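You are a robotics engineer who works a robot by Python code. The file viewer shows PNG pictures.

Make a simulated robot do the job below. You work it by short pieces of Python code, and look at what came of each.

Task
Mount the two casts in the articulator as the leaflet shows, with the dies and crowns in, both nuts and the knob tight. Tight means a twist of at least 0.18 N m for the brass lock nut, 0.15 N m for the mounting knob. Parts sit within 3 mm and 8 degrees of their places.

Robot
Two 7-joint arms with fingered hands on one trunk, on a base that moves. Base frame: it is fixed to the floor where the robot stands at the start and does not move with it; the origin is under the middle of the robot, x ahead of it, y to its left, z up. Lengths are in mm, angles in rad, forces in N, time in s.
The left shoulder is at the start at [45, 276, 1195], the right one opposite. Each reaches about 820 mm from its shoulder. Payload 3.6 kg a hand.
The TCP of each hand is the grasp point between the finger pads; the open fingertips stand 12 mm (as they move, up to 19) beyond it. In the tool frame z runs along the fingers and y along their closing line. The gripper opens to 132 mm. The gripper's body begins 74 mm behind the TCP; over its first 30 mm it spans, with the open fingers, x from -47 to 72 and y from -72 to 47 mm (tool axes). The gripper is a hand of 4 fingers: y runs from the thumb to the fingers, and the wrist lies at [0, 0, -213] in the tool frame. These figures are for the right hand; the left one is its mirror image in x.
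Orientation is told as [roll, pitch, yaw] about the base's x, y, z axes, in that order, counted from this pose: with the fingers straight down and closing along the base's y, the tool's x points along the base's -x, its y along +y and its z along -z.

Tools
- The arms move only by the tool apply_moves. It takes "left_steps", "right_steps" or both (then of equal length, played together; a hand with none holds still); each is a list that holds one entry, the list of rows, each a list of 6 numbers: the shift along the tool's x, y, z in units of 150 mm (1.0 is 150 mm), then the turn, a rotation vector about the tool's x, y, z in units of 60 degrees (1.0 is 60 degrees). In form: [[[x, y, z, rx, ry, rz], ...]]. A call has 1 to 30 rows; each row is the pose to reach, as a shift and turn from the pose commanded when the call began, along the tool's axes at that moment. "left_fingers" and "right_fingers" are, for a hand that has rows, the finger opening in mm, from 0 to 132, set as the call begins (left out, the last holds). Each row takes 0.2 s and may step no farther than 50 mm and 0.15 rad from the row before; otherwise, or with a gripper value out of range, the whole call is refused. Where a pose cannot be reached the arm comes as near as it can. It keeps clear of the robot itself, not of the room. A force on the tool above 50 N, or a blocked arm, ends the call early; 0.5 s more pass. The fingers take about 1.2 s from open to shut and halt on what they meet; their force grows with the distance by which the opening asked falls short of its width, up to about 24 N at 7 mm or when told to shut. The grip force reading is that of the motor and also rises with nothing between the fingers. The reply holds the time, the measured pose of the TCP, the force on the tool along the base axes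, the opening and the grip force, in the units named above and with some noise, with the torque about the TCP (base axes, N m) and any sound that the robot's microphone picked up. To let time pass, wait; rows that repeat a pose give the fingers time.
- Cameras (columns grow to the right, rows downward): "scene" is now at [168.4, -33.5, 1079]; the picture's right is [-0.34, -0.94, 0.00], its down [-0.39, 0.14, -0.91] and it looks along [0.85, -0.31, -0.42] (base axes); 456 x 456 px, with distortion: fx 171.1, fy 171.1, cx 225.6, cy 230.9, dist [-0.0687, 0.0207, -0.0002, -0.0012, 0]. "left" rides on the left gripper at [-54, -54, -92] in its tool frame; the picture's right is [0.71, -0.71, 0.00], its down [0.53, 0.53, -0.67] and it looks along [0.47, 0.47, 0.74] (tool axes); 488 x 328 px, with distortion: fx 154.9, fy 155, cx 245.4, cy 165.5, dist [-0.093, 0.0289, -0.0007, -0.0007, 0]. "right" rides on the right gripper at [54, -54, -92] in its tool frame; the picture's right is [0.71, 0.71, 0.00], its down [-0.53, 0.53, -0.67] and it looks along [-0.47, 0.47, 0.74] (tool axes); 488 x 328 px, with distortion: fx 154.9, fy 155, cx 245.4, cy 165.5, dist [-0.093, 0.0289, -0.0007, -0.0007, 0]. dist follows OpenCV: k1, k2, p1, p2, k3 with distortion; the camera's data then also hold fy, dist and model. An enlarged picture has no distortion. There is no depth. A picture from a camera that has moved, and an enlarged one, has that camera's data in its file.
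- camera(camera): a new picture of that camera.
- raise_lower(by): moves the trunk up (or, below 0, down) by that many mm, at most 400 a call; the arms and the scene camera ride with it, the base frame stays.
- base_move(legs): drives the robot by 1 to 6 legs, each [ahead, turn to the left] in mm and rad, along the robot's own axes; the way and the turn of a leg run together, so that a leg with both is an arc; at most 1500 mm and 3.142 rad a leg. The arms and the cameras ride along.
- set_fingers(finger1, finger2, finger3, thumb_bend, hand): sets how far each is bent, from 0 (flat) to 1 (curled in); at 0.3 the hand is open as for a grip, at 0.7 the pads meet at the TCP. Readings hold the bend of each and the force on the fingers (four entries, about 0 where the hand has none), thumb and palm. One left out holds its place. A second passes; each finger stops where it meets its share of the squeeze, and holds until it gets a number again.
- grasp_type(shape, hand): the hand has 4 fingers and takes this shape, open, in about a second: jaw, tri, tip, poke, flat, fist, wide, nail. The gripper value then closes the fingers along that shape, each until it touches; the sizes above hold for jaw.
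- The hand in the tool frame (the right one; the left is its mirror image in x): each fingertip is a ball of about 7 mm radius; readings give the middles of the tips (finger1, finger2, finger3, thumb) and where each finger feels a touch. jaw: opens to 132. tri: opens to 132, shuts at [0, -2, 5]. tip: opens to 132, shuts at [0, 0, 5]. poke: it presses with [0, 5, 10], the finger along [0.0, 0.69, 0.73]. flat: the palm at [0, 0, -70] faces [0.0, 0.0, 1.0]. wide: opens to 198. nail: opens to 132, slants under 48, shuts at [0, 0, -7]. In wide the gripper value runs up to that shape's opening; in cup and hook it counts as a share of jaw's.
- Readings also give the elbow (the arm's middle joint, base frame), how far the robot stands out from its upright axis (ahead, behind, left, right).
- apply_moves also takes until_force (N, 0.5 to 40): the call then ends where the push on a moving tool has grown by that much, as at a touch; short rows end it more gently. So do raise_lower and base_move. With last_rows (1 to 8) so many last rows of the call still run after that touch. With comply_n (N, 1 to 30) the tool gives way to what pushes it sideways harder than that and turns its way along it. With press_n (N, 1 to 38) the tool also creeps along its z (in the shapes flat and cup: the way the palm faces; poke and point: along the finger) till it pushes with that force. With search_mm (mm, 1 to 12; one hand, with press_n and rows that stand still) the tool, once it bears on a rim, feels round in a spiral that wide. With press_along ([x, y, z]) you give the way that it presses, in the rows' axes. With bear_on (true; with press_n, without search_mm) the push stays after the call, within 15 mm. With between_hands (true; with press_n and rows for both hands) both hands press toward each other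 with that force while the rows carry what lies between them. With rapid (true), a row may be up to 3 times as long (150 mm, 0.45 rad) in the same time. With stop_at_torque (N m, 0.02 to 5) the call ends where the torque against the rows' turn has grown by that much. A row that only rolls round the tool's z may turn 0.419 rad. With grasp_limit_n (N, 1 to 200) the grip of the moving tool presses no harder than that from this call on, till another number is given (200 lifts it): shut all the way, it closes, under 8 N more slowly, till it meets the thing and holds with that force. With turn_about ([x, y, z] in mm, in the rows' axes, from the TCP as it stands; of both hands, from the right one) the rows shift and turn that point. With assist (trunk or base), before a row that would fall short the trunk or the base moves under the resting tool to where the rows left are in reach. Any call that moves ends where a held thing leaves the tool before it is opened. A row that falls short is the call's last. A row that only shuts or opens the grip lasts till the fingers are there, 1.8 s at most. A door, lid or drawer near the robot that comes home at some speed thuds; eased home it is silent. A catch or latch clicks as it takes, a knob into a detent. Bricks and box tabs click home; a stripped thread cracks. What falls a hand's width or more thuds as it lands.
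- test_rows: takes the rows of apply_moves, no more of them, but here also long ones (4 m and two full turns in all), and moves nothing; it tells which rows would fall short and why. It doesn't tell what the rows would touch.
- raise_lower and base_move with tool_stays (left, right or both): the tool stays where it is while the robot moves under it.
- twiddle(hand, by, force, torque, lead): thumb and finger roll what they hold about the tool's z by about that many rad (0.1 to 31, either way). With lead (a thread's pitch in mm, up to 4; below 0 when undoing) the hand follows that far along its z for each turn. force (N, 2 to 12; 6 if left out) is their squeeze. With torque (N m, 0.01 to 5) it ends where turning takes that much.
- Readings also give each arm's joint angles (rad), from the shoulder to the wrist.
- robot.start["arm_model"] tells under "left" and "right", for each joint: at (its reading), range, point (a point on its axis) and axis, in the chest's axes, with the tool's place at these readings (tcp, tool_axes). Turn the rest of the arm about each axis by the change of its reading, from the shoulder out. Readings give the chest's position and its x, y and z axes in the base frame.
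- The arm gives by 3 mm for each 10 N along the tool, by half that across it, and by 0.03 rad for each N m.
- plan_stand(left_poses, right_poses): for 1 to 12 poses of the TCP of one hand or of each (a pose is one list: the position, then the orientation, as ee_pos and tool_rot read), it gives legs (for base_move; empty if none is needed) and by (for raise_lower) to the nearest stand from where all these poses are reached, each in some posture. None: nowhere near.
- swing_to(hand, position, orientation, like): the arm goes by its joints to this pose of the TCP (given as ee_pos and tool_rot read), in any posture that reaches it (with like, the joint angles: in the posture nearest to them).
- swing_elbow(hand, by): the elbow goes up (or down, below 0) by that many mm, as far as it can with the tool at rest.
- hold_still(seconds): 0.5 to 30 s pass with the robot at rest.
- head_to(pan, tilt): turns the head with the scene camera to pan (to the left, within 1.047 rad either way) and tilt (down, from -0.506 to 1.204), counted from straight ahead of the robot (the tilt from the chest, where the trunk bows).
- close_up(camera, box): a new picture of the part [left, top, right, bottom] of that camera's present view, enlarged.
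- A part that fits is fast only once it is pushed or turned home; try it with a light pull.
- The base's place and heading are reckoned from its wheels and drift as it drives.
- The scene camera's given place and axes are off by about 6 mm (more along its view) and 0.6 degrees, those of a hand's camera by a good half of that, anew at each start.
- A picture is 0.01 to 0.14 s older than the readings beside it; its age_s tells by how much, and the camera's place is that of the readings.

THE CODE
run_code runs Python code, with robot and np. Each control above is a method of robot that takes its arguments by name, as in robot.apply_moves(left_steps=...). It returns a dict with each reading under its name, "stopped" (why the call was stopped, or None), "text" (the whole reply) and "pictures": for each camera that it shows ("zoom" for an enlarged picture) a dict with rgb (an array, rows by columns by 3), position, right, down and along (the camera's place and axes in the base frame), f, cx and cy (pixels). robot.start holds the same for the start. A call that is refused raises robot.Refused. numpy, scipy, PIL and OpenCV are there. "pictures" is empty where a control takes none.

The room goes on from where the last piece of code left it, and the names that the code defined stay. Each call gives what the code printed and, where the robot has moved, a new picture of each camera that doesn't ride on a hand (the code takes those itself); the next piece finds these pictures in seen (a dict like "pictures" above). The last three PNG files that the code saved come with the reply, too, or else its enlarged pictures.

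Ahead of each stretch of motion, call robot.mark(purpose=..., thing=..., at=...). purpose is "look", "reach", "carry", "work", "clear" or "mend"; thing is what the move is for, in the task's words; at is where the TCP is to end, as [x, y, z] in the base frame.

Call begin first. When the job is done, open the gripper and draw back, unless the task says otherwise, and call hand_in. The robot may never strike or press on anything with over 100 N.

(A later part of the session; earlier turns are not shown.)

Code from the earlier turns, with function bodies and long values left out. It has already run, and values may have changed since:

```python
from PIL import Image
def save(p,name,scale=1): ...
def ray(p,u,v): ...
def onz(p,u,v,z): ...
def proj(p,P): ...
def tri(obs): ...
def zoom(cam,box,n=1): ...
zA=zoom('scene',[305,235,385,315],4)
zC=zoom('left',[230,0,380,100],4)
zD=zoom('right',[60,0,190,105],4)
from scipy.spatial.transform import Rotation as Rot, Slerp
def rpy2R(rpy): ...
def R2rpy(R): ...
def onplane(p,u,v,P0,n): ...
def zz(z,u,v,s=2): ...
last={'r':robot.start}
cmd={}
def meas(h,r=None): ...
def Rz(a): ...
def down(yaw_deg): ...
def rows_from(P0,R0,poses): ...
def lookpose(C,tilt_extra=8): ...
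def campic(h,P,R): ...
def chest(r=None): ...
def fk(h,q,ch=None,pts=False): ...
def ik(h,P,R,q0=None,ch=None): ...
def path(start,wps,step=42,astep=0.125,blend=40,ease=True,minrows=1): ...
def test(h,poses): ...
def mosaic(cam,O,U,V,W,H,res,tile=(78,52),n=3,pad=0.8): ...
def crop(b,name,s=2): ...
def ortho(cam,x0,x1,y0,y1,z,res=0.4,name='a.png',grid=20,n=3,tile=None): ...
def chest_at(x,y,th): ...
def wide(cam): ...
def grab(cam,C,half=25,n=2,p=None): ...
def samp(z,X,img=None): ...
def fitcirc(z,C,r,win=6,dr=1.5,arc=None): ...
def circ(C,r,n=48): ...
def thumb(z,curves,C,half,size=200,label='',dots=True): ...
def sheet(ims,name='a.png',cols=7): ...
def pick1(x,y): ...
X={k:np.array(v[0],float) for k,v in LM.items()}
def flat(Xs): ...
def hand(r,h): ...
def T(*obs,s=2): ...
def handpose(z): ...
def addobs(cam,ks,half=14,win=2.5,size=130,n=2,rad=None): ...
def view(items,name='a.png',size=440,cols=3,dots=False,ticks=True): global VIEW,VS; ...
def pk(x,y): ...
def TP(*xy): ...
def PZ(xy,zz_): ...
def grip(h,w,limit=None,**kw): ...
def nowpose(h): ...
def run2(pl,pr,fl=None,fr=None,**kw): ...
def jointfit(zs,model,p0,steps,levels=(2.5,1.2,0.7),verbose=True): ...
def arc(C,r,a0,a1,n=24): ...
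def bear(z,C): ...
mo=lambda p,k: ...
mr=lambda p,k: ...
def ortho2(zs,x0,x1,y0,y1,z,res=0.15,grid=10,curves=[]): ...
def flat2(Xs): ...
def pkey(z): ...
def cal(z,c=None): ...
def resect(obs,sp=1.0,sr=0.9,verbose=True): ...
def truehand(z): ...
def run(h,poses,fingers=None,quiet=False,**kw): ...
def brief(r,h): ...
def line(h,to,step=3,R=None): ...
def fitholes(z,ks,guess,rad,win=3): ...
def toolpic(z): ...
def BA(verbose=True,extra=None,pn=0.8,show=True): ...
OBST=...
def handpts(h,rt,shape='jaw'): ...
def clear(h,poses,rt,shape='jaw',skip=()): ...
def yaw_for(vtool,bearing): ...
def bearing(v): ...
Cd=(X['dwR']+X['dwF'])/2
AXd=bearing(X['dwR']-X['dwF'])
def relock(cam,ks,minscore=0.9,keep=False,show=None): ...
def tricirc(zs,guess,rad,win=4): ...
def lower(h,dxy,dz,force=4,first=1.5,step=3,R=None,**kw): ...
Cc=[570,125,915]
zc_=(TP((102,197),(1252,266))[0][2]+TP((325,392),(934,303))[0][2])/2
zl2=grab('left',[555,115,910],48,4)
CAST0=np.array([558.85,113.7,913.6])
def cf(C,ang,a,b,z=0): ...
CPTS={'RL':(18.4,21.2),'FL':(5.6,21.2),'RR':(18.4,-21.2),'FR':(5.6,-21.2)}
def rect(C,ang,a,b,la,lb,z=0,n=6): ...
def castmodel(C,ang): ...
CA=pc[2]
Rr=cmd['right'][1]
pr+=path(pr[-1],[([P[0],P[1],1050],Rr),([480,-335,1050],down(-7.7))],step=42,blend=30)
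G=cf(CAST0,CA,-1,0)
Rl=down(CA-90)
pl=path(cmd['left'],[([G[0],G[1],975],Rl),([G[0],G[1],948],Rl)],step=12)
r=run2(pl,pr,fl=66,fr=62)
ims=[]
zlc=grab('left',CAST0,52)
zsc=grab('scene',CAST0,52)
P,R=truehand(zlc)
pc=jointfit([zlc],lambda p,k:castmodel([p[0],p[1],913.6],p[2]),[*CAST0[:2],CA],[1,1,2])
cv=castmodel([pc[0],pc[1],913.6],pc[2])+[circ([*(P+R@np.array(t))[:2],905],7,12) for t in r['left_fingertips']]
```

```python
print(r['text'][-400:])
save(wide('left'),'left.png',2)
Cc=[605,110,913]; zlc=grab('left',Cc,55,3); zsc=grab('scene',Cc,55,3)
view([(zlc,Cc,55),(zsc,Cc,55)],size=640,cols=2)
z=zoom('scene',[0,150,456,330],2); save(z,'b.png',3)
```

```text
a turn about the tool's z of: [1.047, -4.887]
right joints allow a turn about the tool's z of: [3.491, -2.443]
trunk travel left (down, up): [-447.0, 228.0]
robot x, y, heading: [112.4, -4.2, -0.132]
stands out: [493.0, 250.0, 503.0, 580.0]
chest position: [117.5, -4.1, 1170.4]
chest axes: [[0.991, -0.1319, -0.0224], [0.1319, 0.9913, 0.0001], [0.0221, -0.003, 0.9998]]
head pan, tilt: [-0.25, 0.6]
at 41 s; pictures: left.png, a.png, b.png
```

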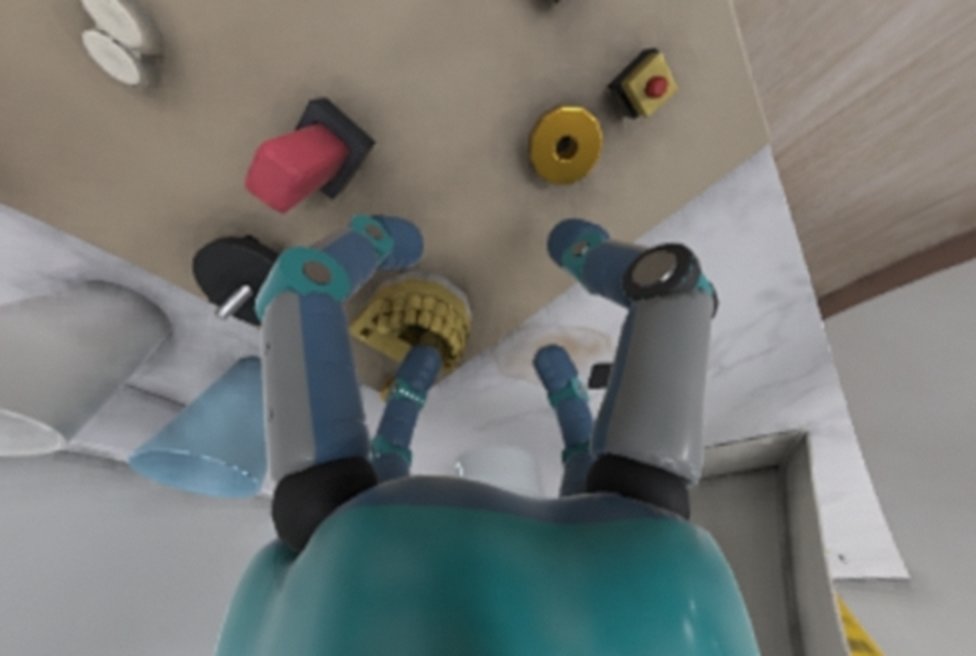

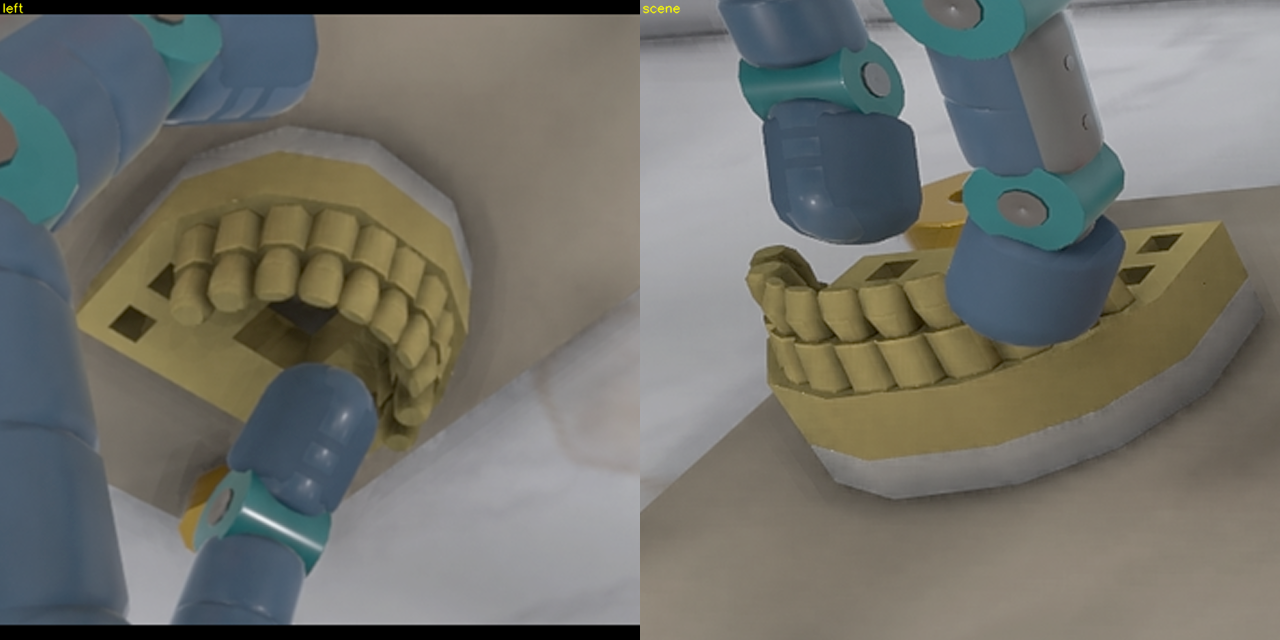

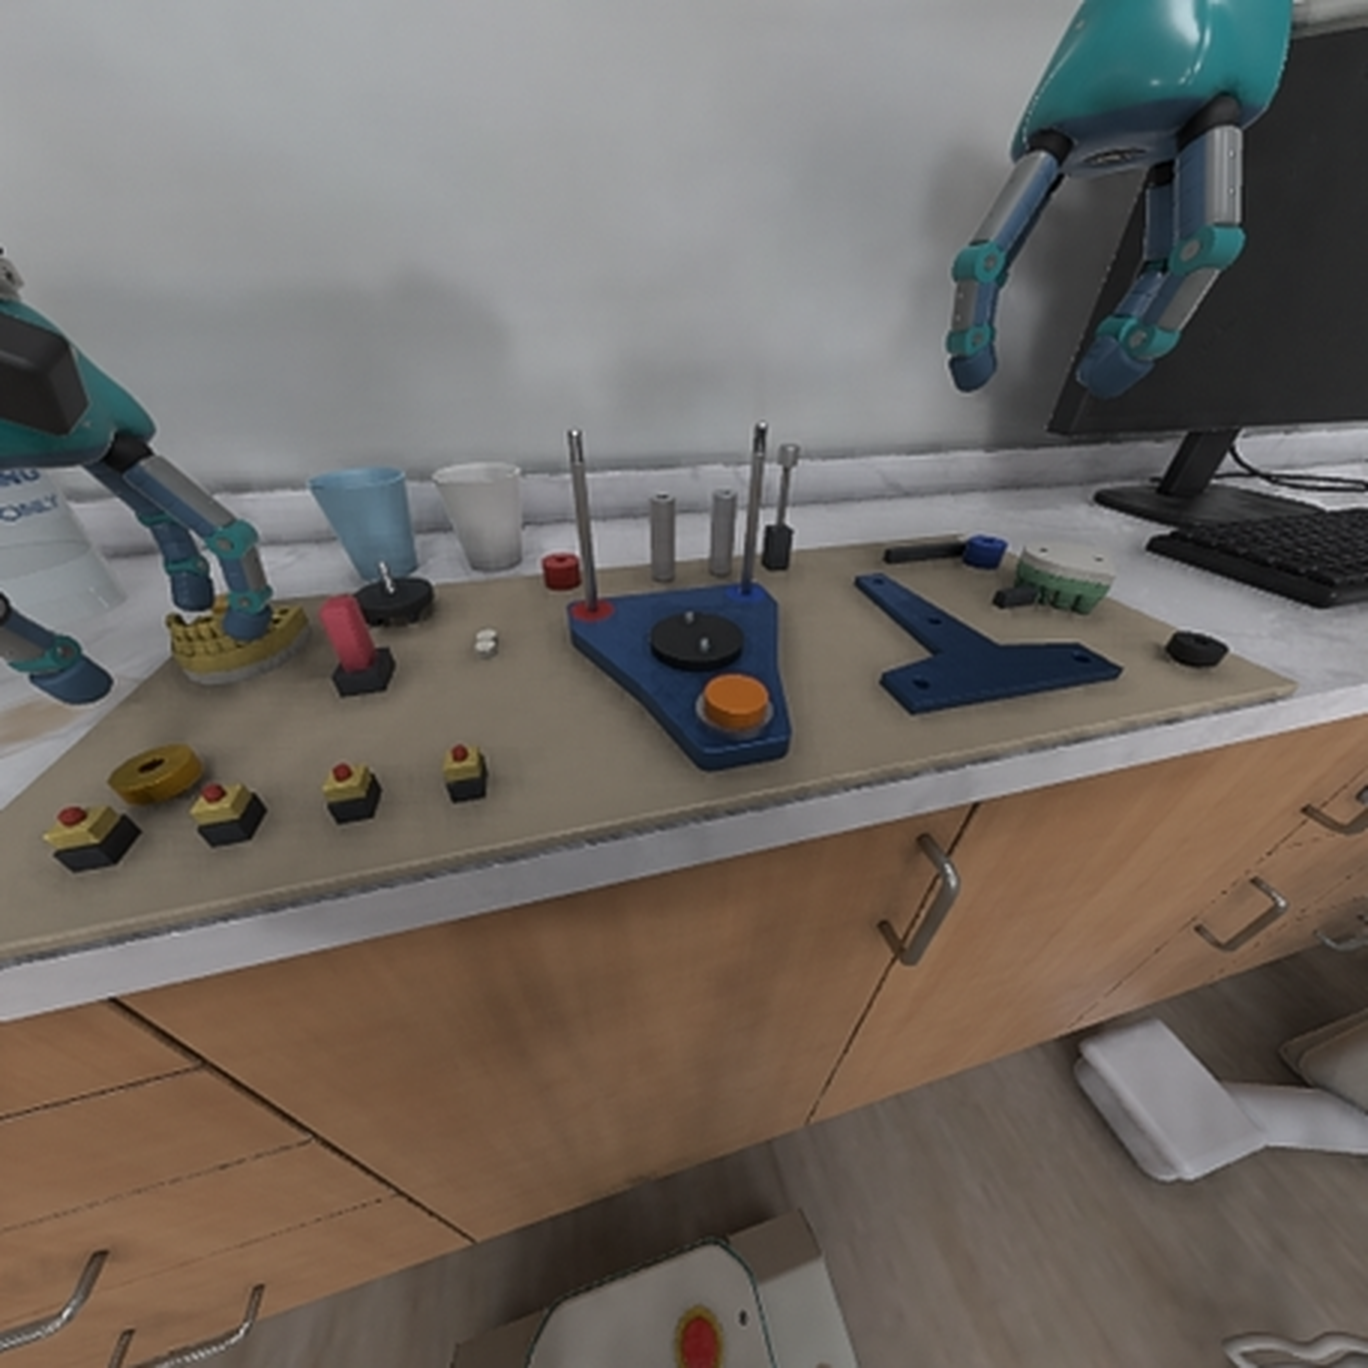

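```python
print(TP((78,323),(1222,222)),TP((132,323),(1158,243)),PZ((892,270),913.6),PZ((1158,243),913.6),PZ((865,256),913.6),PZ((132,323),913.6))
a_=PZ((1158,243),913.6); b_=PZ((892,270),913.6); ang=bearing(b_-a_)-90; C0=cf((a_+b_)/2,ang,-18.4,0); print(C0,ang)
relock('scene',['redmark','armA','armC','nutN','redcol','orP'])
pc=jointfit([zlc,zsc],lambda p,k:castmodel([p[0],p[1],913.6],p[2]),[*C0[:2],ang],[1,1,2])
cv=castmodel([pc[0],pc[1],913.6],pc[2]); view([(zlc,Cc,50,cv),(zsc,Cc,50,cv)],size=560,dots=True)
```

```text
(array([632. ,  77. , 912.3]), [0.4, 0.4]) (array([624.4,  84.7, 913.6]), [0.3, 0.3]) [629.5 126.7 913.6] [624.   84.9 913.6] [637.7 133.2 913.6] [624.6  84.5 913.6]
[608.5 108.2 913.6] -7.399553283730697
   scene redmark [-0.7  0.   0. ] 14.49 1.35 
   scene armA [-0.2 -0.5  0. ] 4.65 1.49 
   scene armC [-0.2 -0.7  0. ] 4.0 1.59 
   scene nutN [-1.1 -0.1  0. ] 13.74 1.47 
   scene redcol [-0.4  0.1  0. ] 15.01 1.65 
   scene orP [-0.2 -0.6  0. ] 15.11 1.71 
resect scene [-0.6 -0.1  0.6  0.1  0.2  0.4] res mm [0.1, 0.16, 0.14, 0.06, 0.07, 0.24]
fit [609.49, 108.11, -7.67] 0.76
at 41 s; pictures: a.png
```

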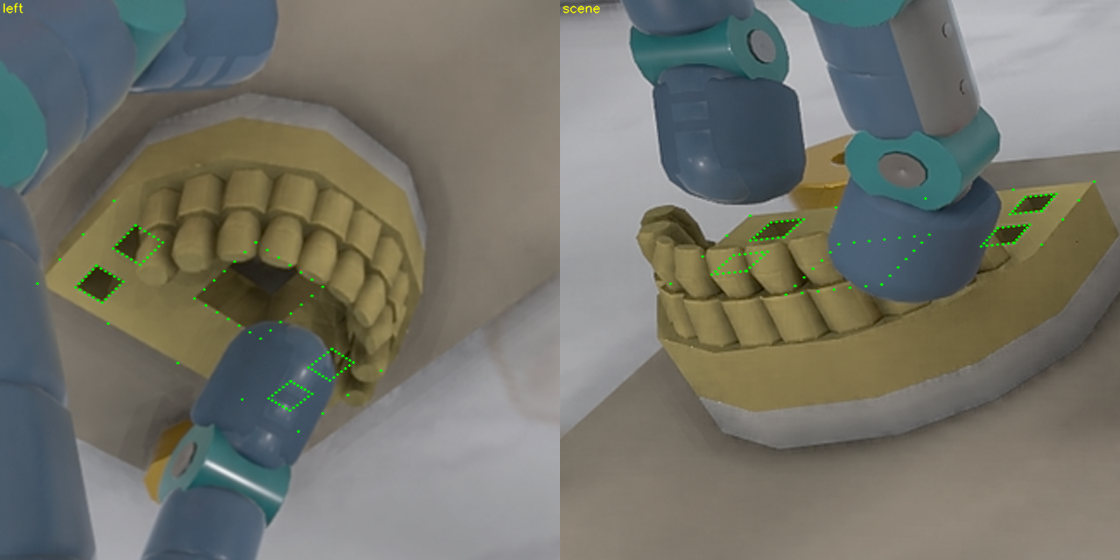

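```python
CAST0=np.array([609.2,108.1,913.6]); CA=-7.6; G=cf(CAST0,CA,-1,0); Rl=down(CA-90)
robot.mark(purpose='reach',thing='lower cast',at=[float(G[0]),float(G[1]),910])
P=cmd['left'][0]
pl=path(cmd['left'],[([P[0]+10,P[1]-1,957],Rl),([G[0],G[1],957],Rl),([G[0],G[1],938],Rl)],step=20,blend=14)
r=run('left',pl+[pl[-1]])
zlc=grab('left',CAST0,52); zsc=grab('scene',CAST0,52); P,R=truehand(zlc); print(P,np.degrees(R2rpy(R)))
pc=jointfit([zlc],lambda p,k:castmodel([p[0],p[1],913.6],p[2]),[*CAST0[:2],CA],[1,1,2])
print('cast in hand',R.T@(np.r_[pc[:2],913.6]-P))
cv=castmodel([pc[0],pc[1],913.6],pc[2])+[circ([*(P+R@np.array(t))[:2],905],7,12) for t in r['left_fingertips']]
view([(zlc,CAST0,52,cv),(zsc,CAST0,52,cv)],size=500,dots=True)
```

```text
t=42.7 left P=[607.3 110.2 937.2] cmd=[608.2 108.2 938. ] rpy=[ -0.2  -0.3 -97.6] F=[-0.2, 0.0, -0.3] mF=None T=[0.03, 0.0, 0.01] open=66.1 grip=0.1 q7=-2.035
[607.3 111.  935.8] [ -0.2  -0.2 -97.6]
fit [609.24, 107.76, -7.49] 1.115
cast in hand [-2.9  2.5 22.2]
at 43 s; pictures: scene, a.png
```

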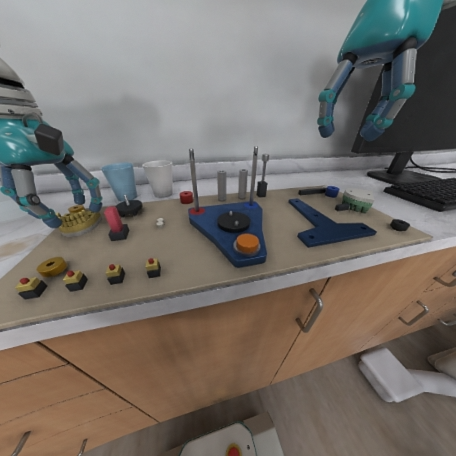

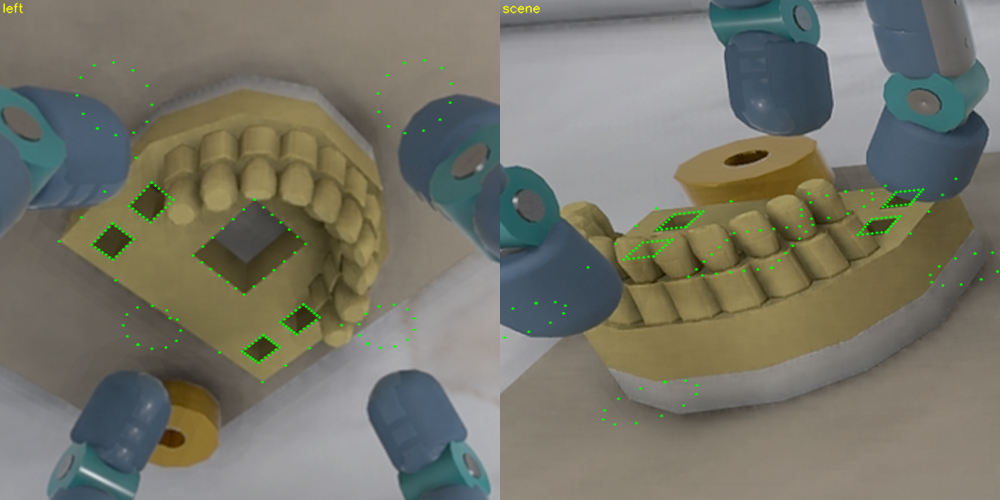

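```python
Gc=G+[1.2,-2.9,0]
r=run('left',[([Gc[0],Gc[1],932],Rl),([Gc[0],Gc[1],921],Rl),([Gc[0],Gc[1],913],Rl),([Gc[0],Gc[1],911.5],Rl)]); hand(r,'left')
if max(r['left_finger forces'])<1:
    r=grip('left',0,12)
    zlc=grab('left',CAST0,45,3); P,R=handpose(zlc); print(P)
    zt=toolpic(zlc)
    def intool(curves,Rref): return [c@Rref for c in curves]   # model axes -> tool axes
    def castT(p):  # in the tool frame: p=(x,y,z,ang,rx,ry)
        Rm=Rot.from_rotvec([p[4]/57.3,p[5]/57.3,0]).as_matrix()@down(-90).T
        return [c@Rm.T+p[:3] for c in castmodel([0,0,0],p[3])]
    ct=jointfit([zt],lambda p,k:castT(np.r_[p,0,0]),[0,1,-3.5,0],[1,1,1,2]); ct=jointfit([zt],lambda p,k:castT(p),np.r_[ct,0,0],[.5,.5,.5,1,1,1],levels=(1.2,0.7))
    view([(zt,ct[:3],42,castT(ct))],size=600,dots=True)
```

```text
t=43.9 left P=[608.  105.4 909.9] cmd=[609.4 105.3 911.5] rpy=[ -0.1  -0.3 -97.7] F=[0.3, 0.5, -0.1] mF=None T=[-0.03, -0.03, -0.02] open=66.1 grip=0.1 q7=-2.039
tips [[-40.4, 0.2, 4.4], [-0.2, 40.3, 4.9], [40.5, -0.8, 5.0], [-0.6, -40.2, 5.6]] forces [0.0, 0.0, 0.1, 0.1, 0.0, 0.0] {}
t=45.3 left P=[608.1 105.6 909.8] cmd=[609.4 105.3 911.5] rpy=[ -0.2  -0.3 -97.6] F=[0.3, 0.2, 0.7] mF=[0.19, 0.12, 0.08] T=[0.01, 0.0, 0.01] open=50.7 grip=12.2 q7=-2.039
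tips [[-32.1, 0.1, 4.4], [-0.2, 31.7, 4.9], [33.9, -0.2, 5.2], [0.4, -30.2, 4.6]] forces [11.1, 11.0, 11.2, 0.0, 10.4, 0.0] {'left_touch': [[-27.8, -0.5, 4.9], [-0.1, 28.3, 5.0], [30.0, -0.4, 5.1], [0.1, -26.4, 4.7]]}
[607.9 106.8 908.4]
fit [0.17, 1.3, -5.49, 0.13] 1.078
fit [0.13, 1.21, -5.49, 0.08, -0.39, -0.12] 1.081
at 45 s; pictures: scene, a.png
```

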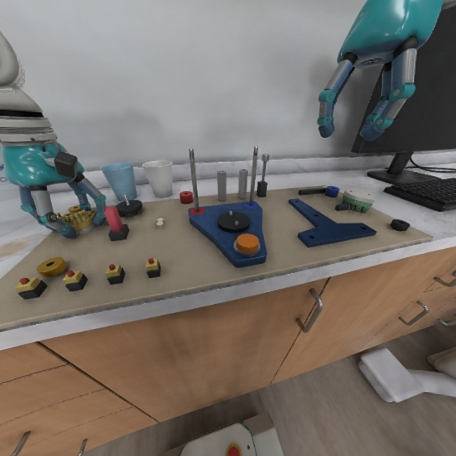

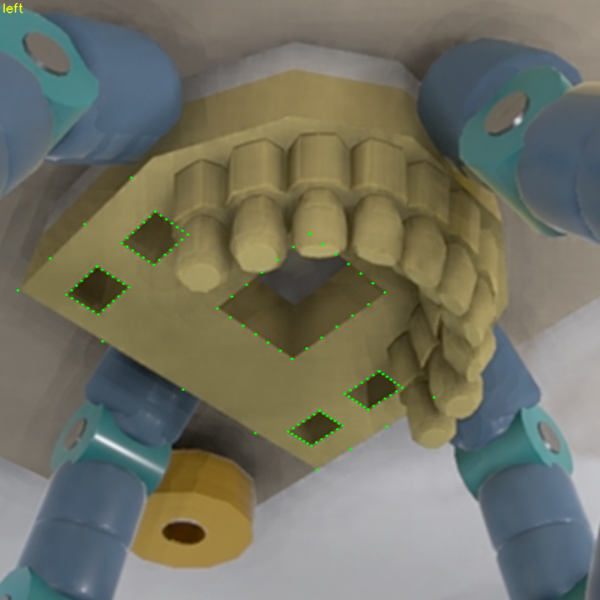

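```python
Image.fromarray(ortho2([zD],440,535,-500,-405,927.1,res=0.12,grid=5)).save('a.png')
```

```text
at 45 s; pictures: a.png
```

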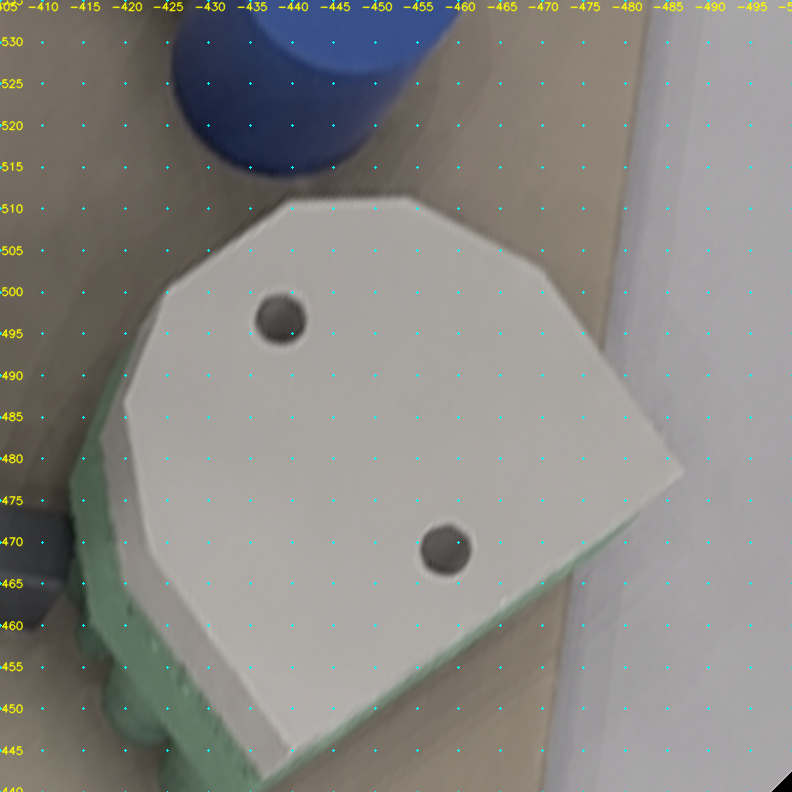

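```python
Rl=down(AXd-90-ct[3]); tg=Cd-Rl@ct[:3]; P=cmd['left'][0]
pp=path(cmd['left'],[([P[0],P[1],985],Rl),([470,20,985],Rl),([468,-140,975],Rl),([tg[0],tg[1],965],Rl),([tg[0],tg[1],941],Rl)],step=36,blend=45)
c=clear('left',pp,33); print(len(pp),c,test('left',pp))
if min(c.values())>5:
    robot.mark(purpose='carry',thing='lower cast',at=[float(tg[0]),float(tg[1]),930])
    r=run('left',pp+[pp[-1]]); hand(r,'left')
    ims=[]; relock('left',['redmark','bluemark','orP','armA','armC'],show=ims); relock('scene',['redmark','orP','armA','armC','nutN','redcol'],show=ims); sheet(ims,'b.png',cols=11)
    Cc=Cd+[0,0,20]; zlc=grab('left',Cc,45,3); zsc=grab('scene',Cc,45,3); P,R=truehand(zlc); print(P,np.degrees(R2rpy(R)))
    C0=P+R@ct[:3]; pc=jointfit([zlc,zsc],lambda p,k:castmodel(p[:3],p[3]),[*C0,AXd],[1,1,1,2]); print(C0,'off',pc[:3]-Cd,pc[3]-AXd)
    cv=castmodel(pc[:3],pc[3])+[circ(np.r_[Cd[:2],915.4],28,40)]
    view([(zlc,Cc,45,cv),(zsc,Cc-[0,0,8],45,cv)],size=560,dots=True)
```

```text
15 {'orange': 14.9} every row is in reach
t=48.7 left P=[ 496.2 -150.6  940.9] cmd=[ 496.8 -151.   941. ] rpy=[ -0.2  -0.2 -97.6] F=[0.5, -0.2, -1.3] mF=None T=[0.03, -0.02, -0.01] open=50.6 grip=11.9 q7=-1.66
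tips [[-32.1, 0.1, 4.4], [-0.2, 31.7, 4.9], [33.9, -0.2, 5.2], [0.4, -30.2, 4.6]] forces [11.2, 11.0, 11.0, 0.0, 10.1, 0.0] {'left_touch': [[-28.4, -0.2, 4.8], [-0.3, 27.5, 5.0], [29.9, 0.4, 5.0], [-0.3, -26.9, 5.1]]}
   left redmark [-1.8  1.1  0. ] 14.72 1.15 
   left bluemark [2.8 2.7 0. ] 14.26 0.6 dropped
   left orP [-1.6  1.1  0. ] 14.96 1.82 
resect left [-1.6  0.4  0.3 -0.2 -0.6 -0. ] res mm [0.02, 0.02]
   scene redmark [-0.6  0.3  0. ] 14.32 1.05 
   scene orP [-0.4 -0.5  0. ] 15.11 1.66 
   scene armA [-0.1 -0.3  0. ] 4.64 1.49 
   scene armC [-0.3 -0.4  0. ] 4.02 1.6 
   scene nutN [-1.  0.  0.] 13.58 1.44 
   scene redcol [-0.5  0.1  0. ] 15.03 1.66 
resect scene [-0.4 -0.1  0.6  0.1  0.2  0.4] res mm [0.24, 0.25, 0.22, 0.18, 0.05, 0.09]
[ 497.  -149.7  939.5] [ -0.1  -0.2 -97.7]
fit [498.77, -149.64, 944.49, -7.38] 0.889
[ 498.2 -149.7  945. ] off [ 0.7  1.4 23.1] 0.35463075687358003
at 49 s; pictures: scene, b.png, a.png
```

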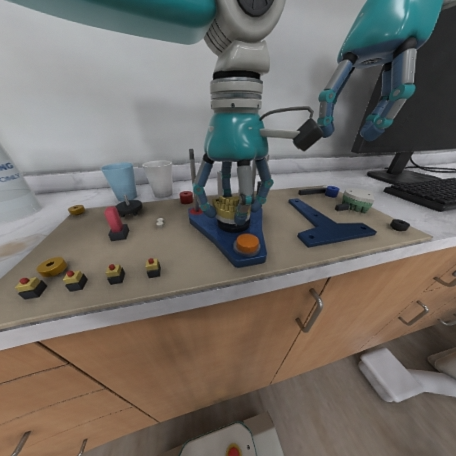

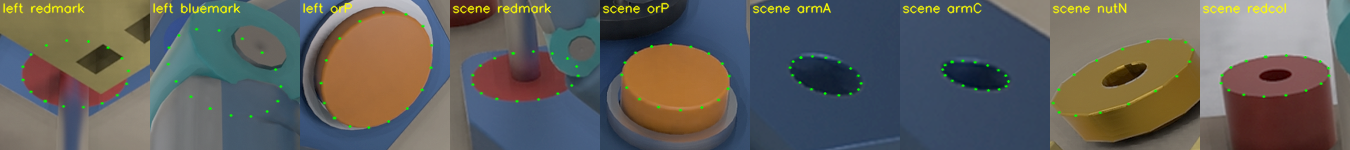

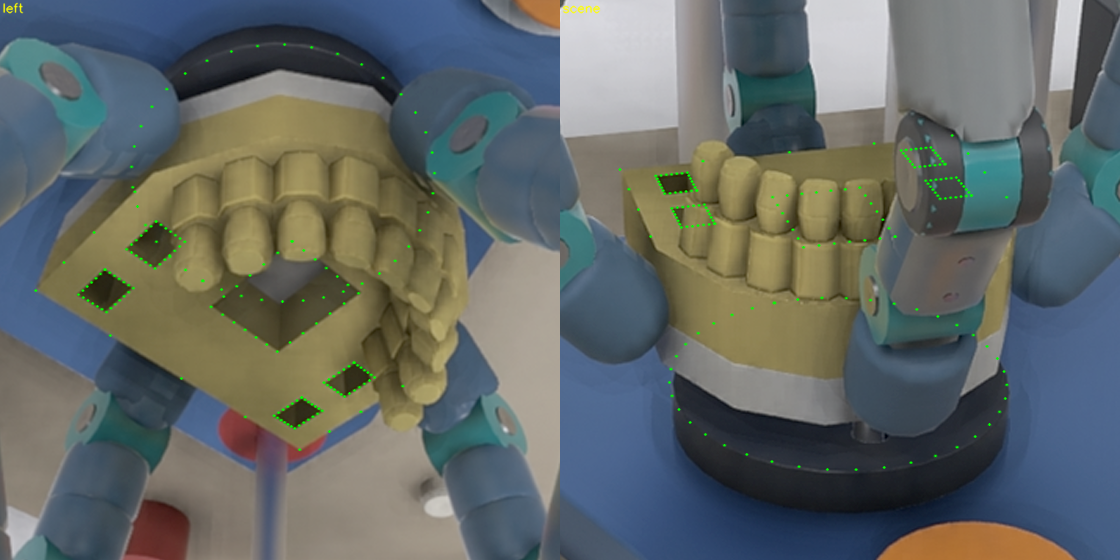

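```python
r=lower('left',[-0.6,-1.3],12,force=6,first=1.0,step=2.5,R=Rz(np.radians(-0.3))@cmd['left'][1])
zlc=grab('left',Cc,45,3); zsc=grab('scene',Cc,45,3); relock('scene',['orP','armA','armC','nutN','redcol'])
pc=jointfit([zsc],lambda p,k:castmodel([Cd[0],p[0],p[1]],AXd),[Cd[1],935.7],[1,1])
cv=castmodel([Cd[0],*pc],AXd)+[circ(np.r_[Cd[:2],915.4],28,40)]
view([(zlc,Cc-[0,0,8],45,cv),(zsc,Cc-[0,0,12],45,cv)],size=500,dots=True)
```

```text
t=50.3 left P=[ 495.7 -151.1  937.1] cmd=[ 496.2 -152.3  936.2] rpy=[ -0.1  -0.3 -98.1] F=[-0.8, 0.7, 2.0] mF=None T=[-0.03, 0.01, -0.01] open=50.8 grip=12.0 q7=-1.669
   stopped in row 6 (left hand): the force on the tool changed by as much as was asked; the commanded pose now lies on the row's line, as far along as the tool got
went down 4.8
tips [[-32.1, 0.1, 4.4], [-0.2, 31.7, 4.9], [33.1, 0.4, 5.6], [0.4, -30.2, 4.6]] forces [11.6, 11.6, 12.2, 0.0, 10.9, 0.0] {'left_touch': [[-27.8, -0.3, 5.3], [-0.2, 28.2, 5.6], [30.2, -0.2, 5.0], [0.2, -26.0, 5.6]]}
   scene orP [-0.3 -0.6  0. ] 15.11 1.68 
   scene armA [-0.2 -0.4  0. ] 4.63 1.5 
   scene armC [-0.2 -0.6  0. ] 4.0 1.61 
   scene nutN [-0.9 -0.1  0. ] 13.63 1.44 
   scene redcol [-0.5 -0.1  0. ] 15.04 1.66 
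resect scene [-0.7 -0.   0.5  0.1  0.3  0.4] res mm [0.18, 0.2, 0.09, 0.08, 0.07]
fit [-150.44, 940.73] 0.649
at 50 s; pictures: scene, a.png
```

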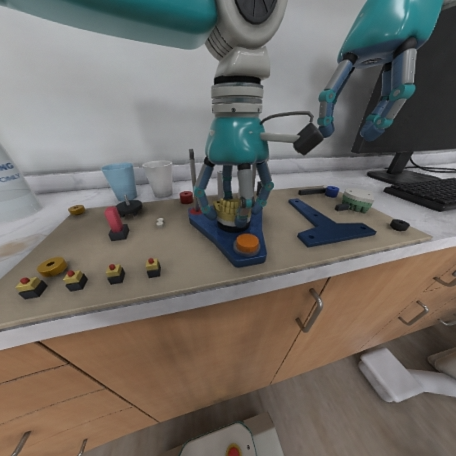

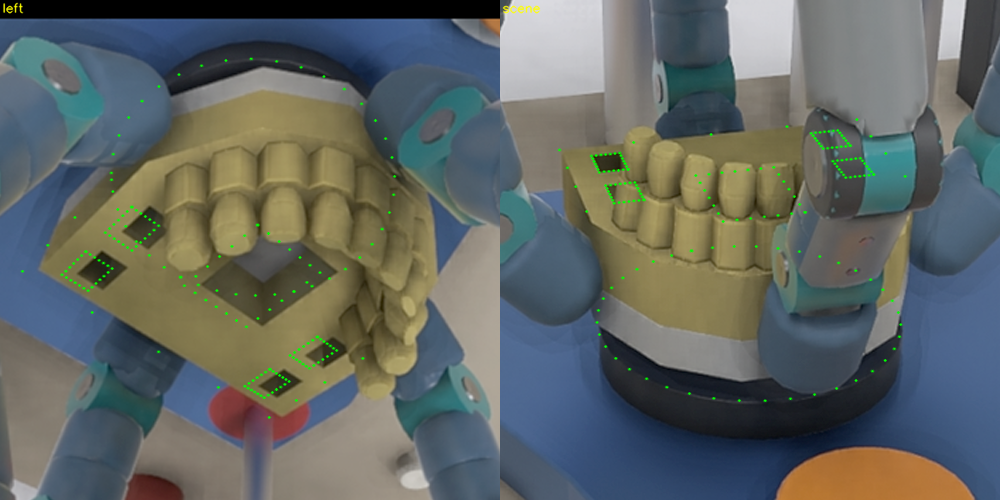

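```python
relock('left',['redmark','orP'])
P,R=truehand(zlc); C0=P+R@ct[:3]; print(P,C0)
pc=jointfit([zlc,zsc],lambda p,k:castmodel(p[:3],p[3]),[*C0,AXd],[1,1,1,2]); print('off',pc[:3]-Cd,pc[3]-AXd)
bs=[bear(z,Cd) for z in (zlc,zsc)]
pp_=jointfit([zlc,zsc],lambda p,k:[arc([p[0],p[1],915.4],28,bs[k]-(25,70)[k],bs[k]+(25,70)[k]),arc([p[0],p[1],907.4],28,bs[k]-(25,70)[k],bs[k]+(25,70)[k])],Cd[:2],[1,1]); print(pp_-Cd[:2])
cv=castmodel(pc[:3],pc[3])+[circ(np.r_[pp_,915.4],28,40)]
view([(zlc,Cc-[0,0,8],45,cv),(zsc,Cc-[0,0,12],45,cv)],size=500,dots=True)
```

```text
left redmark [-1.2  2.   0. ] 14.46 1.22 
   left orP [-1.2  2.2  0. ] 14.95 1.8 
resect left [-2.1 -0.3 -0.1 -0.2 -0.4 -0.3] res mm [0.03, 0.06]
[ 495.9 -150.3  935.2] [ 497.1 -150.3  940.7]
fit [497.35, -150.35, 940.88, -8.02] 0.883
off [-0.7  0.6 19.5] -0.28189053249299967
fit [498.28, -151.2] 0.694
[ 0.2 -0.2]
at 50 s; pictures: a.png
```

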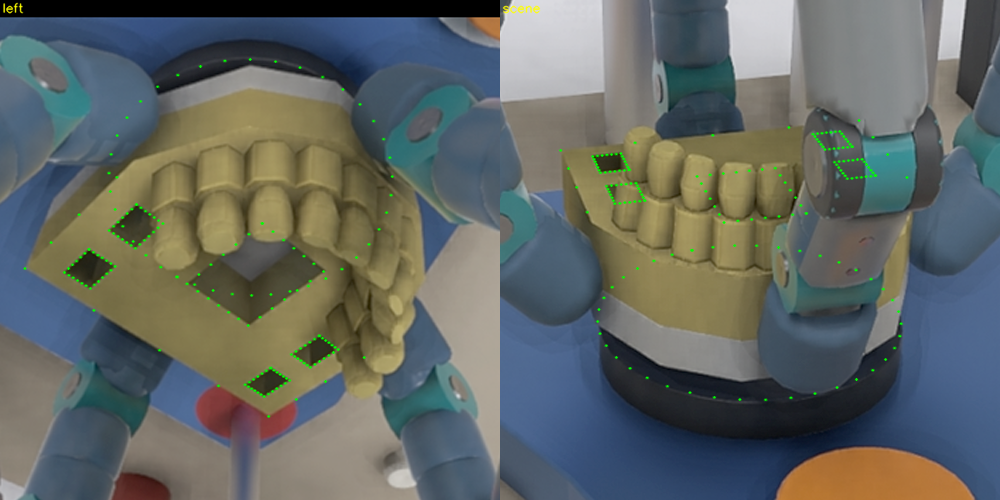

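```python
robot.mark(purpose='work',thing='lower cast',at=[496,-151,930])
r=run('left',[cmd['left']]*3,press_n=12,search_mm=2); hand(r,'left')
def castcheck(cams=('left','scene'),guess=None):
    zs=[]
    for c in cams:
        relock(c,['orP','armA','armC','nutN','redcol'] if c=='scene' else ['redmark','orP']); zs.append(grab(c,Cc,45,3))
    pc=jointfit(zs,lambda p,k:castmodel(p[:3],p[3]),guess,[1,1,1,2]); print('off',pc[:3]-Cd,pc[3]-AXd)
    view([(z,Cc-[0,0,12],45,castmodel(pc[:3],pc[3])+[circ(np.r_[Cd[:2],915.4],28,40)]) for z in zs],size=500,dots=True); return pc
P,R=nowpose('left'); pc=castcheck(guess=[498,-151,P[2]+5,AXd])
```

```text
t=53.5 left P=[ 495.6 -151.5  930.2] cmd=[ 495.1 -151.4  929.9] rpy=[ -0.2  -0.1 -97.6] F=[-0.4, 0.9, 2.9] mF=[-0.13, 0.75, 4.43] T=[0.02, 0.02, 0.01] open=51.1 grip=11.5 q7=-1.667
   the left tool went since the first touch: [1.3, -1.7, -6.0]
   stopped in row 3 (left hand): it sank and bears again, or is held from two sides; the commanded pose is now the measured one
tips [[-32.1, 0.1, 4.4], [-0.2, 31.7, 4.9], [33.1, 0.4, 5.6], [0.4, -30.2, 4.6]] forces [12.1, 11.8, 12.6, 0.0, 11.6, 0.1] {'left_touch': [[-28.7, -0.1, 6.0], [0.1, 27.4, 4.9], [29.4, -0.1, 5.3], [-0.2, -25.2, 4.4]]}
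   left redmark [-2.   1.3  0. ] 14.55 1.41 
   left orP [-2.7  1.2  0. ] 15.04 1.85 
resect left [-2.   0.7  1.6 -0.3 -0.4 -0.2] res mm [0.02, 0.07]
   scene orP [-0.4 -0.7  0. ] 15.1 1.69 
   scene armA [-0.4 -0.4  0. ] 4.66 1.5 
   scene armC [-0.4 -0.6  0. ] 4.0 1.61 
   scene nutN [-1.  -0.1  0. ] 13.63 1.45 
   scene redcol [-0.5 -0.1  0. ] 15.04 1.67 
resect scene [-0.8 -0.2  0.7  0.1  0.3  0.3] res mm [0.19, 0.18, 0.12, 0.07, 0.03]
fit [498.75, -151.92, 934.84, -7.62] 0.888
off [ 0.7 -0.9 13.5] 0.11609322998410665
at 53 s; pictures: scene, a.png
```

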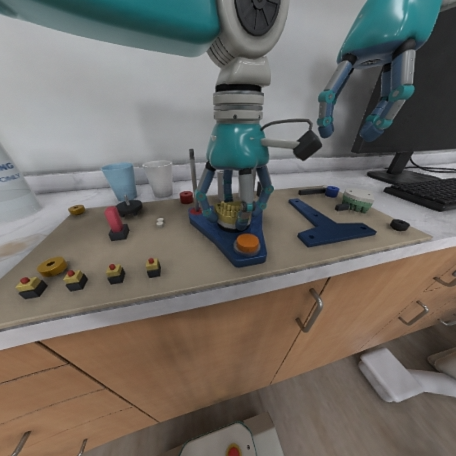

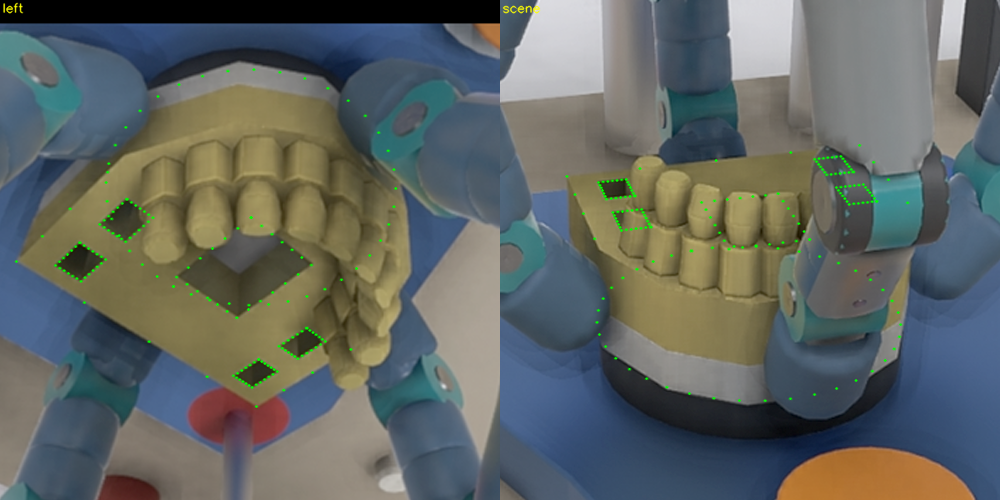

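```python
CAST=np.array([498.6,-151.7,934.9]); CA=-7.65
Rl=down(-97.7); cmd['left']=(cmd['left'][0],meas('left')[1]); P=cmd['left'][0]
pl=[(P+[0,0,0.7],Rl),(P+[0,0,1.5],Rl),(P+[0,0,10],Rl)]; pl+=path(pl[-1],[([P[0],P[1],1000],Rl),([470,-100,1040],Rl),([500,150,1050],Rl),([560,260,1050],Rl)],step=44,blend=35)
print(len(pl),clear('left',pl,40),test('left',pl))
robot.mark(purpose='clear',thing='lower cast',at=[560,260,1050])
r=run('left',pl,fingers=66); print(r['left_elbow'])
robot.mark(purpose='reach',thing='die',at=[445,-18,914])
r=robot.grasp_type(shape='tip',hand='right'); last['r']=r; brief(r,'right'); hand(r,'right')
relock('scene',['orP','armA','armC','nutN','redcol','redmark'])
zsc=grab('scene',Cc,45,3); pc=jointfit([zsc],lambda p,k:castmodel([p[0],p[1],934.9],p[2]),[*CAST[:2],CA],[1,1,2])
zs4=grab('scene',X['d4']-[0,0,10],18,3); zs3=grab('scene',X['d3']-[0,0,10],18,3)
view([(zsc,Cc-[0,0,12],45,castmodel([pc[0],pc[1],934.9],pc[2])),(zs4,X['d4']-[0,0,10],18),(zs3,X['d3']-[0,0,10],18)],size=440,dots=True)
```

```text
16 {'orange': 1.5} every row is in reach
t=58.0 left P=[ 561.1  258.9 1048.4] cmd=[ 560.  260. 1050.] rpy=[ -0.1  -0.1 -97.6] F=[0.9, 0.4, -0.1] mF=None T=[0.03, -0.01, 0.0] open=66.0 grip=0.1 q7=-2.19
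[402.5, 497.7, 1220.1]
t=58.9 right P=[ 480.8 -333.4 1050.5] cmd=[ 480. -335. 1050.] rpy=[ 0.1  0.1 -7.5] F=[-0.1, -0.1, 0.7] mF=None T=[0.03, 0.01, 0.02] open=128.7 grip=0.1 q7=-0.506
tips [[88.9, 0.1, -4.1], [0.4, 73.4, 5.7], [-89.3, -0.1, -4.5], [0.1, -71.8, 4.4]] forces [0.1, 0.1, 0.1, 0.1, 0.0, 0.1] {}
   scene orP [-0.3 -0.7  0. ] 15.11 1.68 
   scene armA [-0.1 -0.5  0. ] 4.64 1.48 
   scene armC [-0.2 -0.6  0. ] 4.0 1.58 
   scene nutN [-1.  -0.1  0. ] 13.68 1.49 
   scene redcol [-0.5 -0.1  0. ] 15.04 1.65 
   scene redmark [-0.7  0.   0. ] 14.48 1.35 
resect scene [-0.7 -0.   0.6  0.2  0.3  0.4] res mm [0.23, 0.26, 0.13, 0.06, 0.11, 0.14]
fit [499.27, -151.9, -7.77] 0.85
at 59 s; pictures: scene, a.png
```

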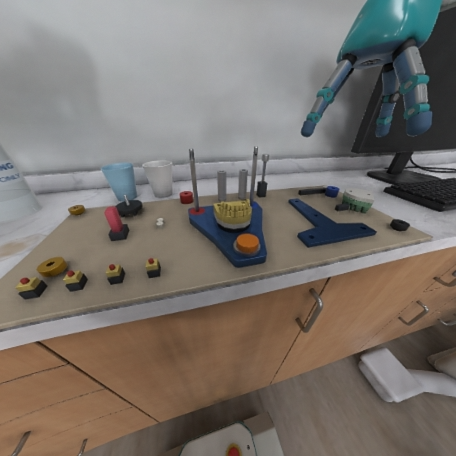

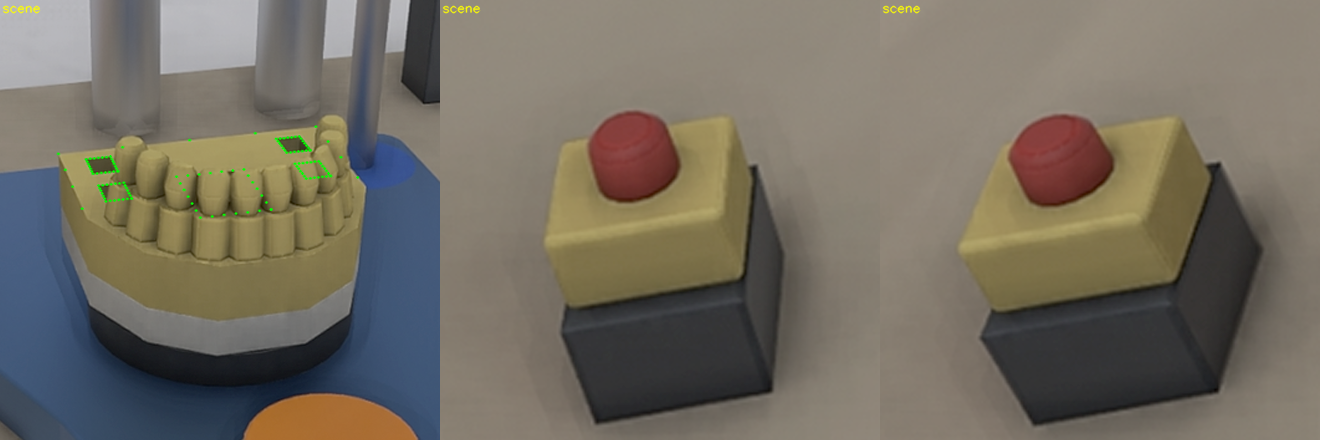

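```python
for k,pts in [('d4',[(547,243),(732,220),(727,118),(563,143),(568,307),(741,280),(597,422),(772,391),(633,130)]),('d3',[(960,248),(1138,220),(1180,118),(1010,145),(998,311),(1176,282),(1033,424),(1217,392),(1056,131)])]:
    print(k,'stump',PZ(pts[8],916.9),X[k])
    b1,b2=PZ(pts[6],893.3),PZ(pts[7],893.3); print(' holder bottom',b1,b2,np.linalg.norm(b1-b2))
    for zt_ in (911.5,912.5,913.5):
        c=np.array([PZ(p,zt_) for p in pts[:4]]); print(zt_,c.mean(0),np.linalg.norm(c[0]-c[1]).round(1),np.linalg.norm(c[1]-c[2]).round(1),bearing(c[2]-c[1]).round(1),bearing(c[0]-c[1]).round(1))
    c=np.array([PZ(p,912.5) for p in pts[:2]])
    for zb in (903.5,904.5,905.5): print('  bottom',zb,PZ(pts[4],zb)-c[0],PZ(pts[5],zb)-c[1])
```

```text
d4 stump [445.2 -18.3 916.9] [445.2 -18.  916.9]
 holder bottom [438.4  -9.8 893.3] [436.5 -23.4 893.3] 13.66742371522261
911.5 [445.3 -17.8 911.5] 13.9 12.3 -1.4 78.5
912.5 [444.1 -18.  912.5] 13.8 12.2 -1.4 78.5
913.5 [443.  -18.2 913.5] 13.8 12.2 -1.4 78.5
  bottom 903.5 [ 2.   0.7 -9. ] [ 2.7  1.1 -9. ]
  bottom 904.5 [ 0.9  0.4 -8. ] [ 1.6  0.9 -8. ]
  bottom 905.5 [-0.1  0.2 -7. ] [ 0.5  0.8 -7. ]
d3 stump [451.5  26.4 916.9] [451.2  26.5 917. ]
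 holder bottom [444.4  35.1 893.3] [442.4  21.4 893.3] 13.79534507143378
911.5 [451.4  27.  911.5] 12.8 11.4 -9.1 81.4
912.5 [450.2  26.5 912.5] 12.7 11.3 -9.1 81.4
913.5 [449.   26.  913.5] 12.6 11.2 -9.1 81.4
  bottom 903.5 [ 1.8  0.8 -9. ] [ 1.8  0.4 -9. ]
  bottom 904.5 [ 0.7  0.3 -8. ] [ 0.7 -0.  -8. ]
  bottom 905.5 [-0.4 -0.2 -7. ] [-0.4 -0.5 -7. ]
at 59 s; pictures: none, as the robot has not moved
```

```python
def handpts(h,rt,shape='jaw'):
    sx=1 if h=='right' else -1; pts=[]
    def cap(a,b,r,n=5): pts.extend([(*(np.array(a)+(np.array(b)-np.array(a))*t),r) for t in np.linspace(0,1,n)])
    for d in [(1,0),(0,1),(-1,0),(0,-1)]:
        d=np.array(d,float)
        if shape in('tip','nail') and d[0]!=0: J=[(32,-74),(62,-45),(80,-20),(89,-4.3)]
        else: J=[(32,-74),(np.interp(rt,[7,31,73],[43,52,64]),-37),(rt+np.interp(rt,[7,31,73],[15,13,2]),-9),(rt,5)]
        J=[np.r_[d*a,b] for a,b in J]
        for a,b,r in zip(J[:-1],J[1:],(10,9,7.5)): cap(a,b,r)
    cap((0,0,-120),(0,0,-213),45)
    for a in np.radians(np.arange(0,360,30)): pts.append((36*np.cos(a),36*np.sin(a),-86,12))
    cap((sx*30,-30,-104),(sx*58,-58,-100),8); pts.append((sx*58,-58,-99,22))
    return np.array(pts)
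OBST['cast']=(497,-151.7,31,951)
def diemodel(C,ang,tilt=(0,0),vis=None):
    "C: middle of the block's top face"
    cv=[rect([0,0,0],ang,0,0,12.2,12.2,0,n=8),circ([0,0,5.3],2.0,16)]
    Rm=Rot.from_rotvec([tilt[0]/57.3,tilt[1]/57.3,0]).as_matrix(); return [c@Rm.T+np.array(C) for c in cv]
Rd=down(-7.7); D=X['d4'].copy()
pp=path(cmd['right'],[([445,-150,1050],Rd),([D[0],D[1],1010],Rd),([D[0],D[1],934],Rd)],step=42,blend=50)
c=clear('right',pp,20,'tip'); print(len(pp),c,test('right',pp))
r=run('right',pp+[pp[-1]],fingers=24); hand(r,'right')
def diecheck(D,show=True):
    zr1=grab('right',D-[0,0,5],22); zs1=grab('scene',D-[0,0,5],22); P,R=handpose(zr1)
    zt=toolpic(zr1); Rm=R.T
    pd=jointfit([zr1],lambda p,k:diemodel([p[0],p[1],D[2]-5.3],p[2]),[D[0],D[1],-7.7],[1.5,1.5,3])
    ps=jointfit([zs1],lambda p,k:diemodel([p[0],p[1],D[2]-5.3],p[2]),[D[0],D[1],-7.7],[1.5,1.5,3])
    print('hand',P,'die-hand',np.r_[pd[:2],D[2]-5.3]-P,'cmd',cmd['right'][0])
    if show: view([(zr1,D-[0,0,5],22,diemodel([pd[0],pd[1],D[2]-5.3],pd[2])),(zs1,D-[0,0,5],22,diemodel([ps[0],ps[1],D[2]-5.3],ps[2]))],size=400,dots=True)
    return np.r_[pd[:2],D[2]-5.3]-P,pd[2],zr1,zs1
dd,da,zr1,zs1=diecheck(D); save(wide('right'),'b.png',2)
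```

```text
12 {} every row is in reach
t=61.8 right P=[444.7 -18.8 932.8] cmd=[445.2 -18.  934. ] rpy=[ 0.1  0.1 -7.5] F=[0.5, 0.2, -0.2] mF=None T=[-0.02, -0.03, -0.06] open=25.5 grip=0.0 q7=0.192
tips [[93.4, 0.4, -6.6], [0.3, 17.6, 5.5], [-95.3, -0.4, -9.5], [-0.1, -19.6, 4.9]] forces [0.1, 0.0, 0.0, 0.0, 0.0, 0.0] {}
fit [446.21, -16.9, -7.47] 0.638
fit [444.63, -17.36, -7.16] 0.572
hand [443.2 -18.3 932.6] die-hand [  3.1   1.4 -21. ] cmd [445.2 -18.  934. ]
at 62 s; pictures: scene, a.png, b.png
```

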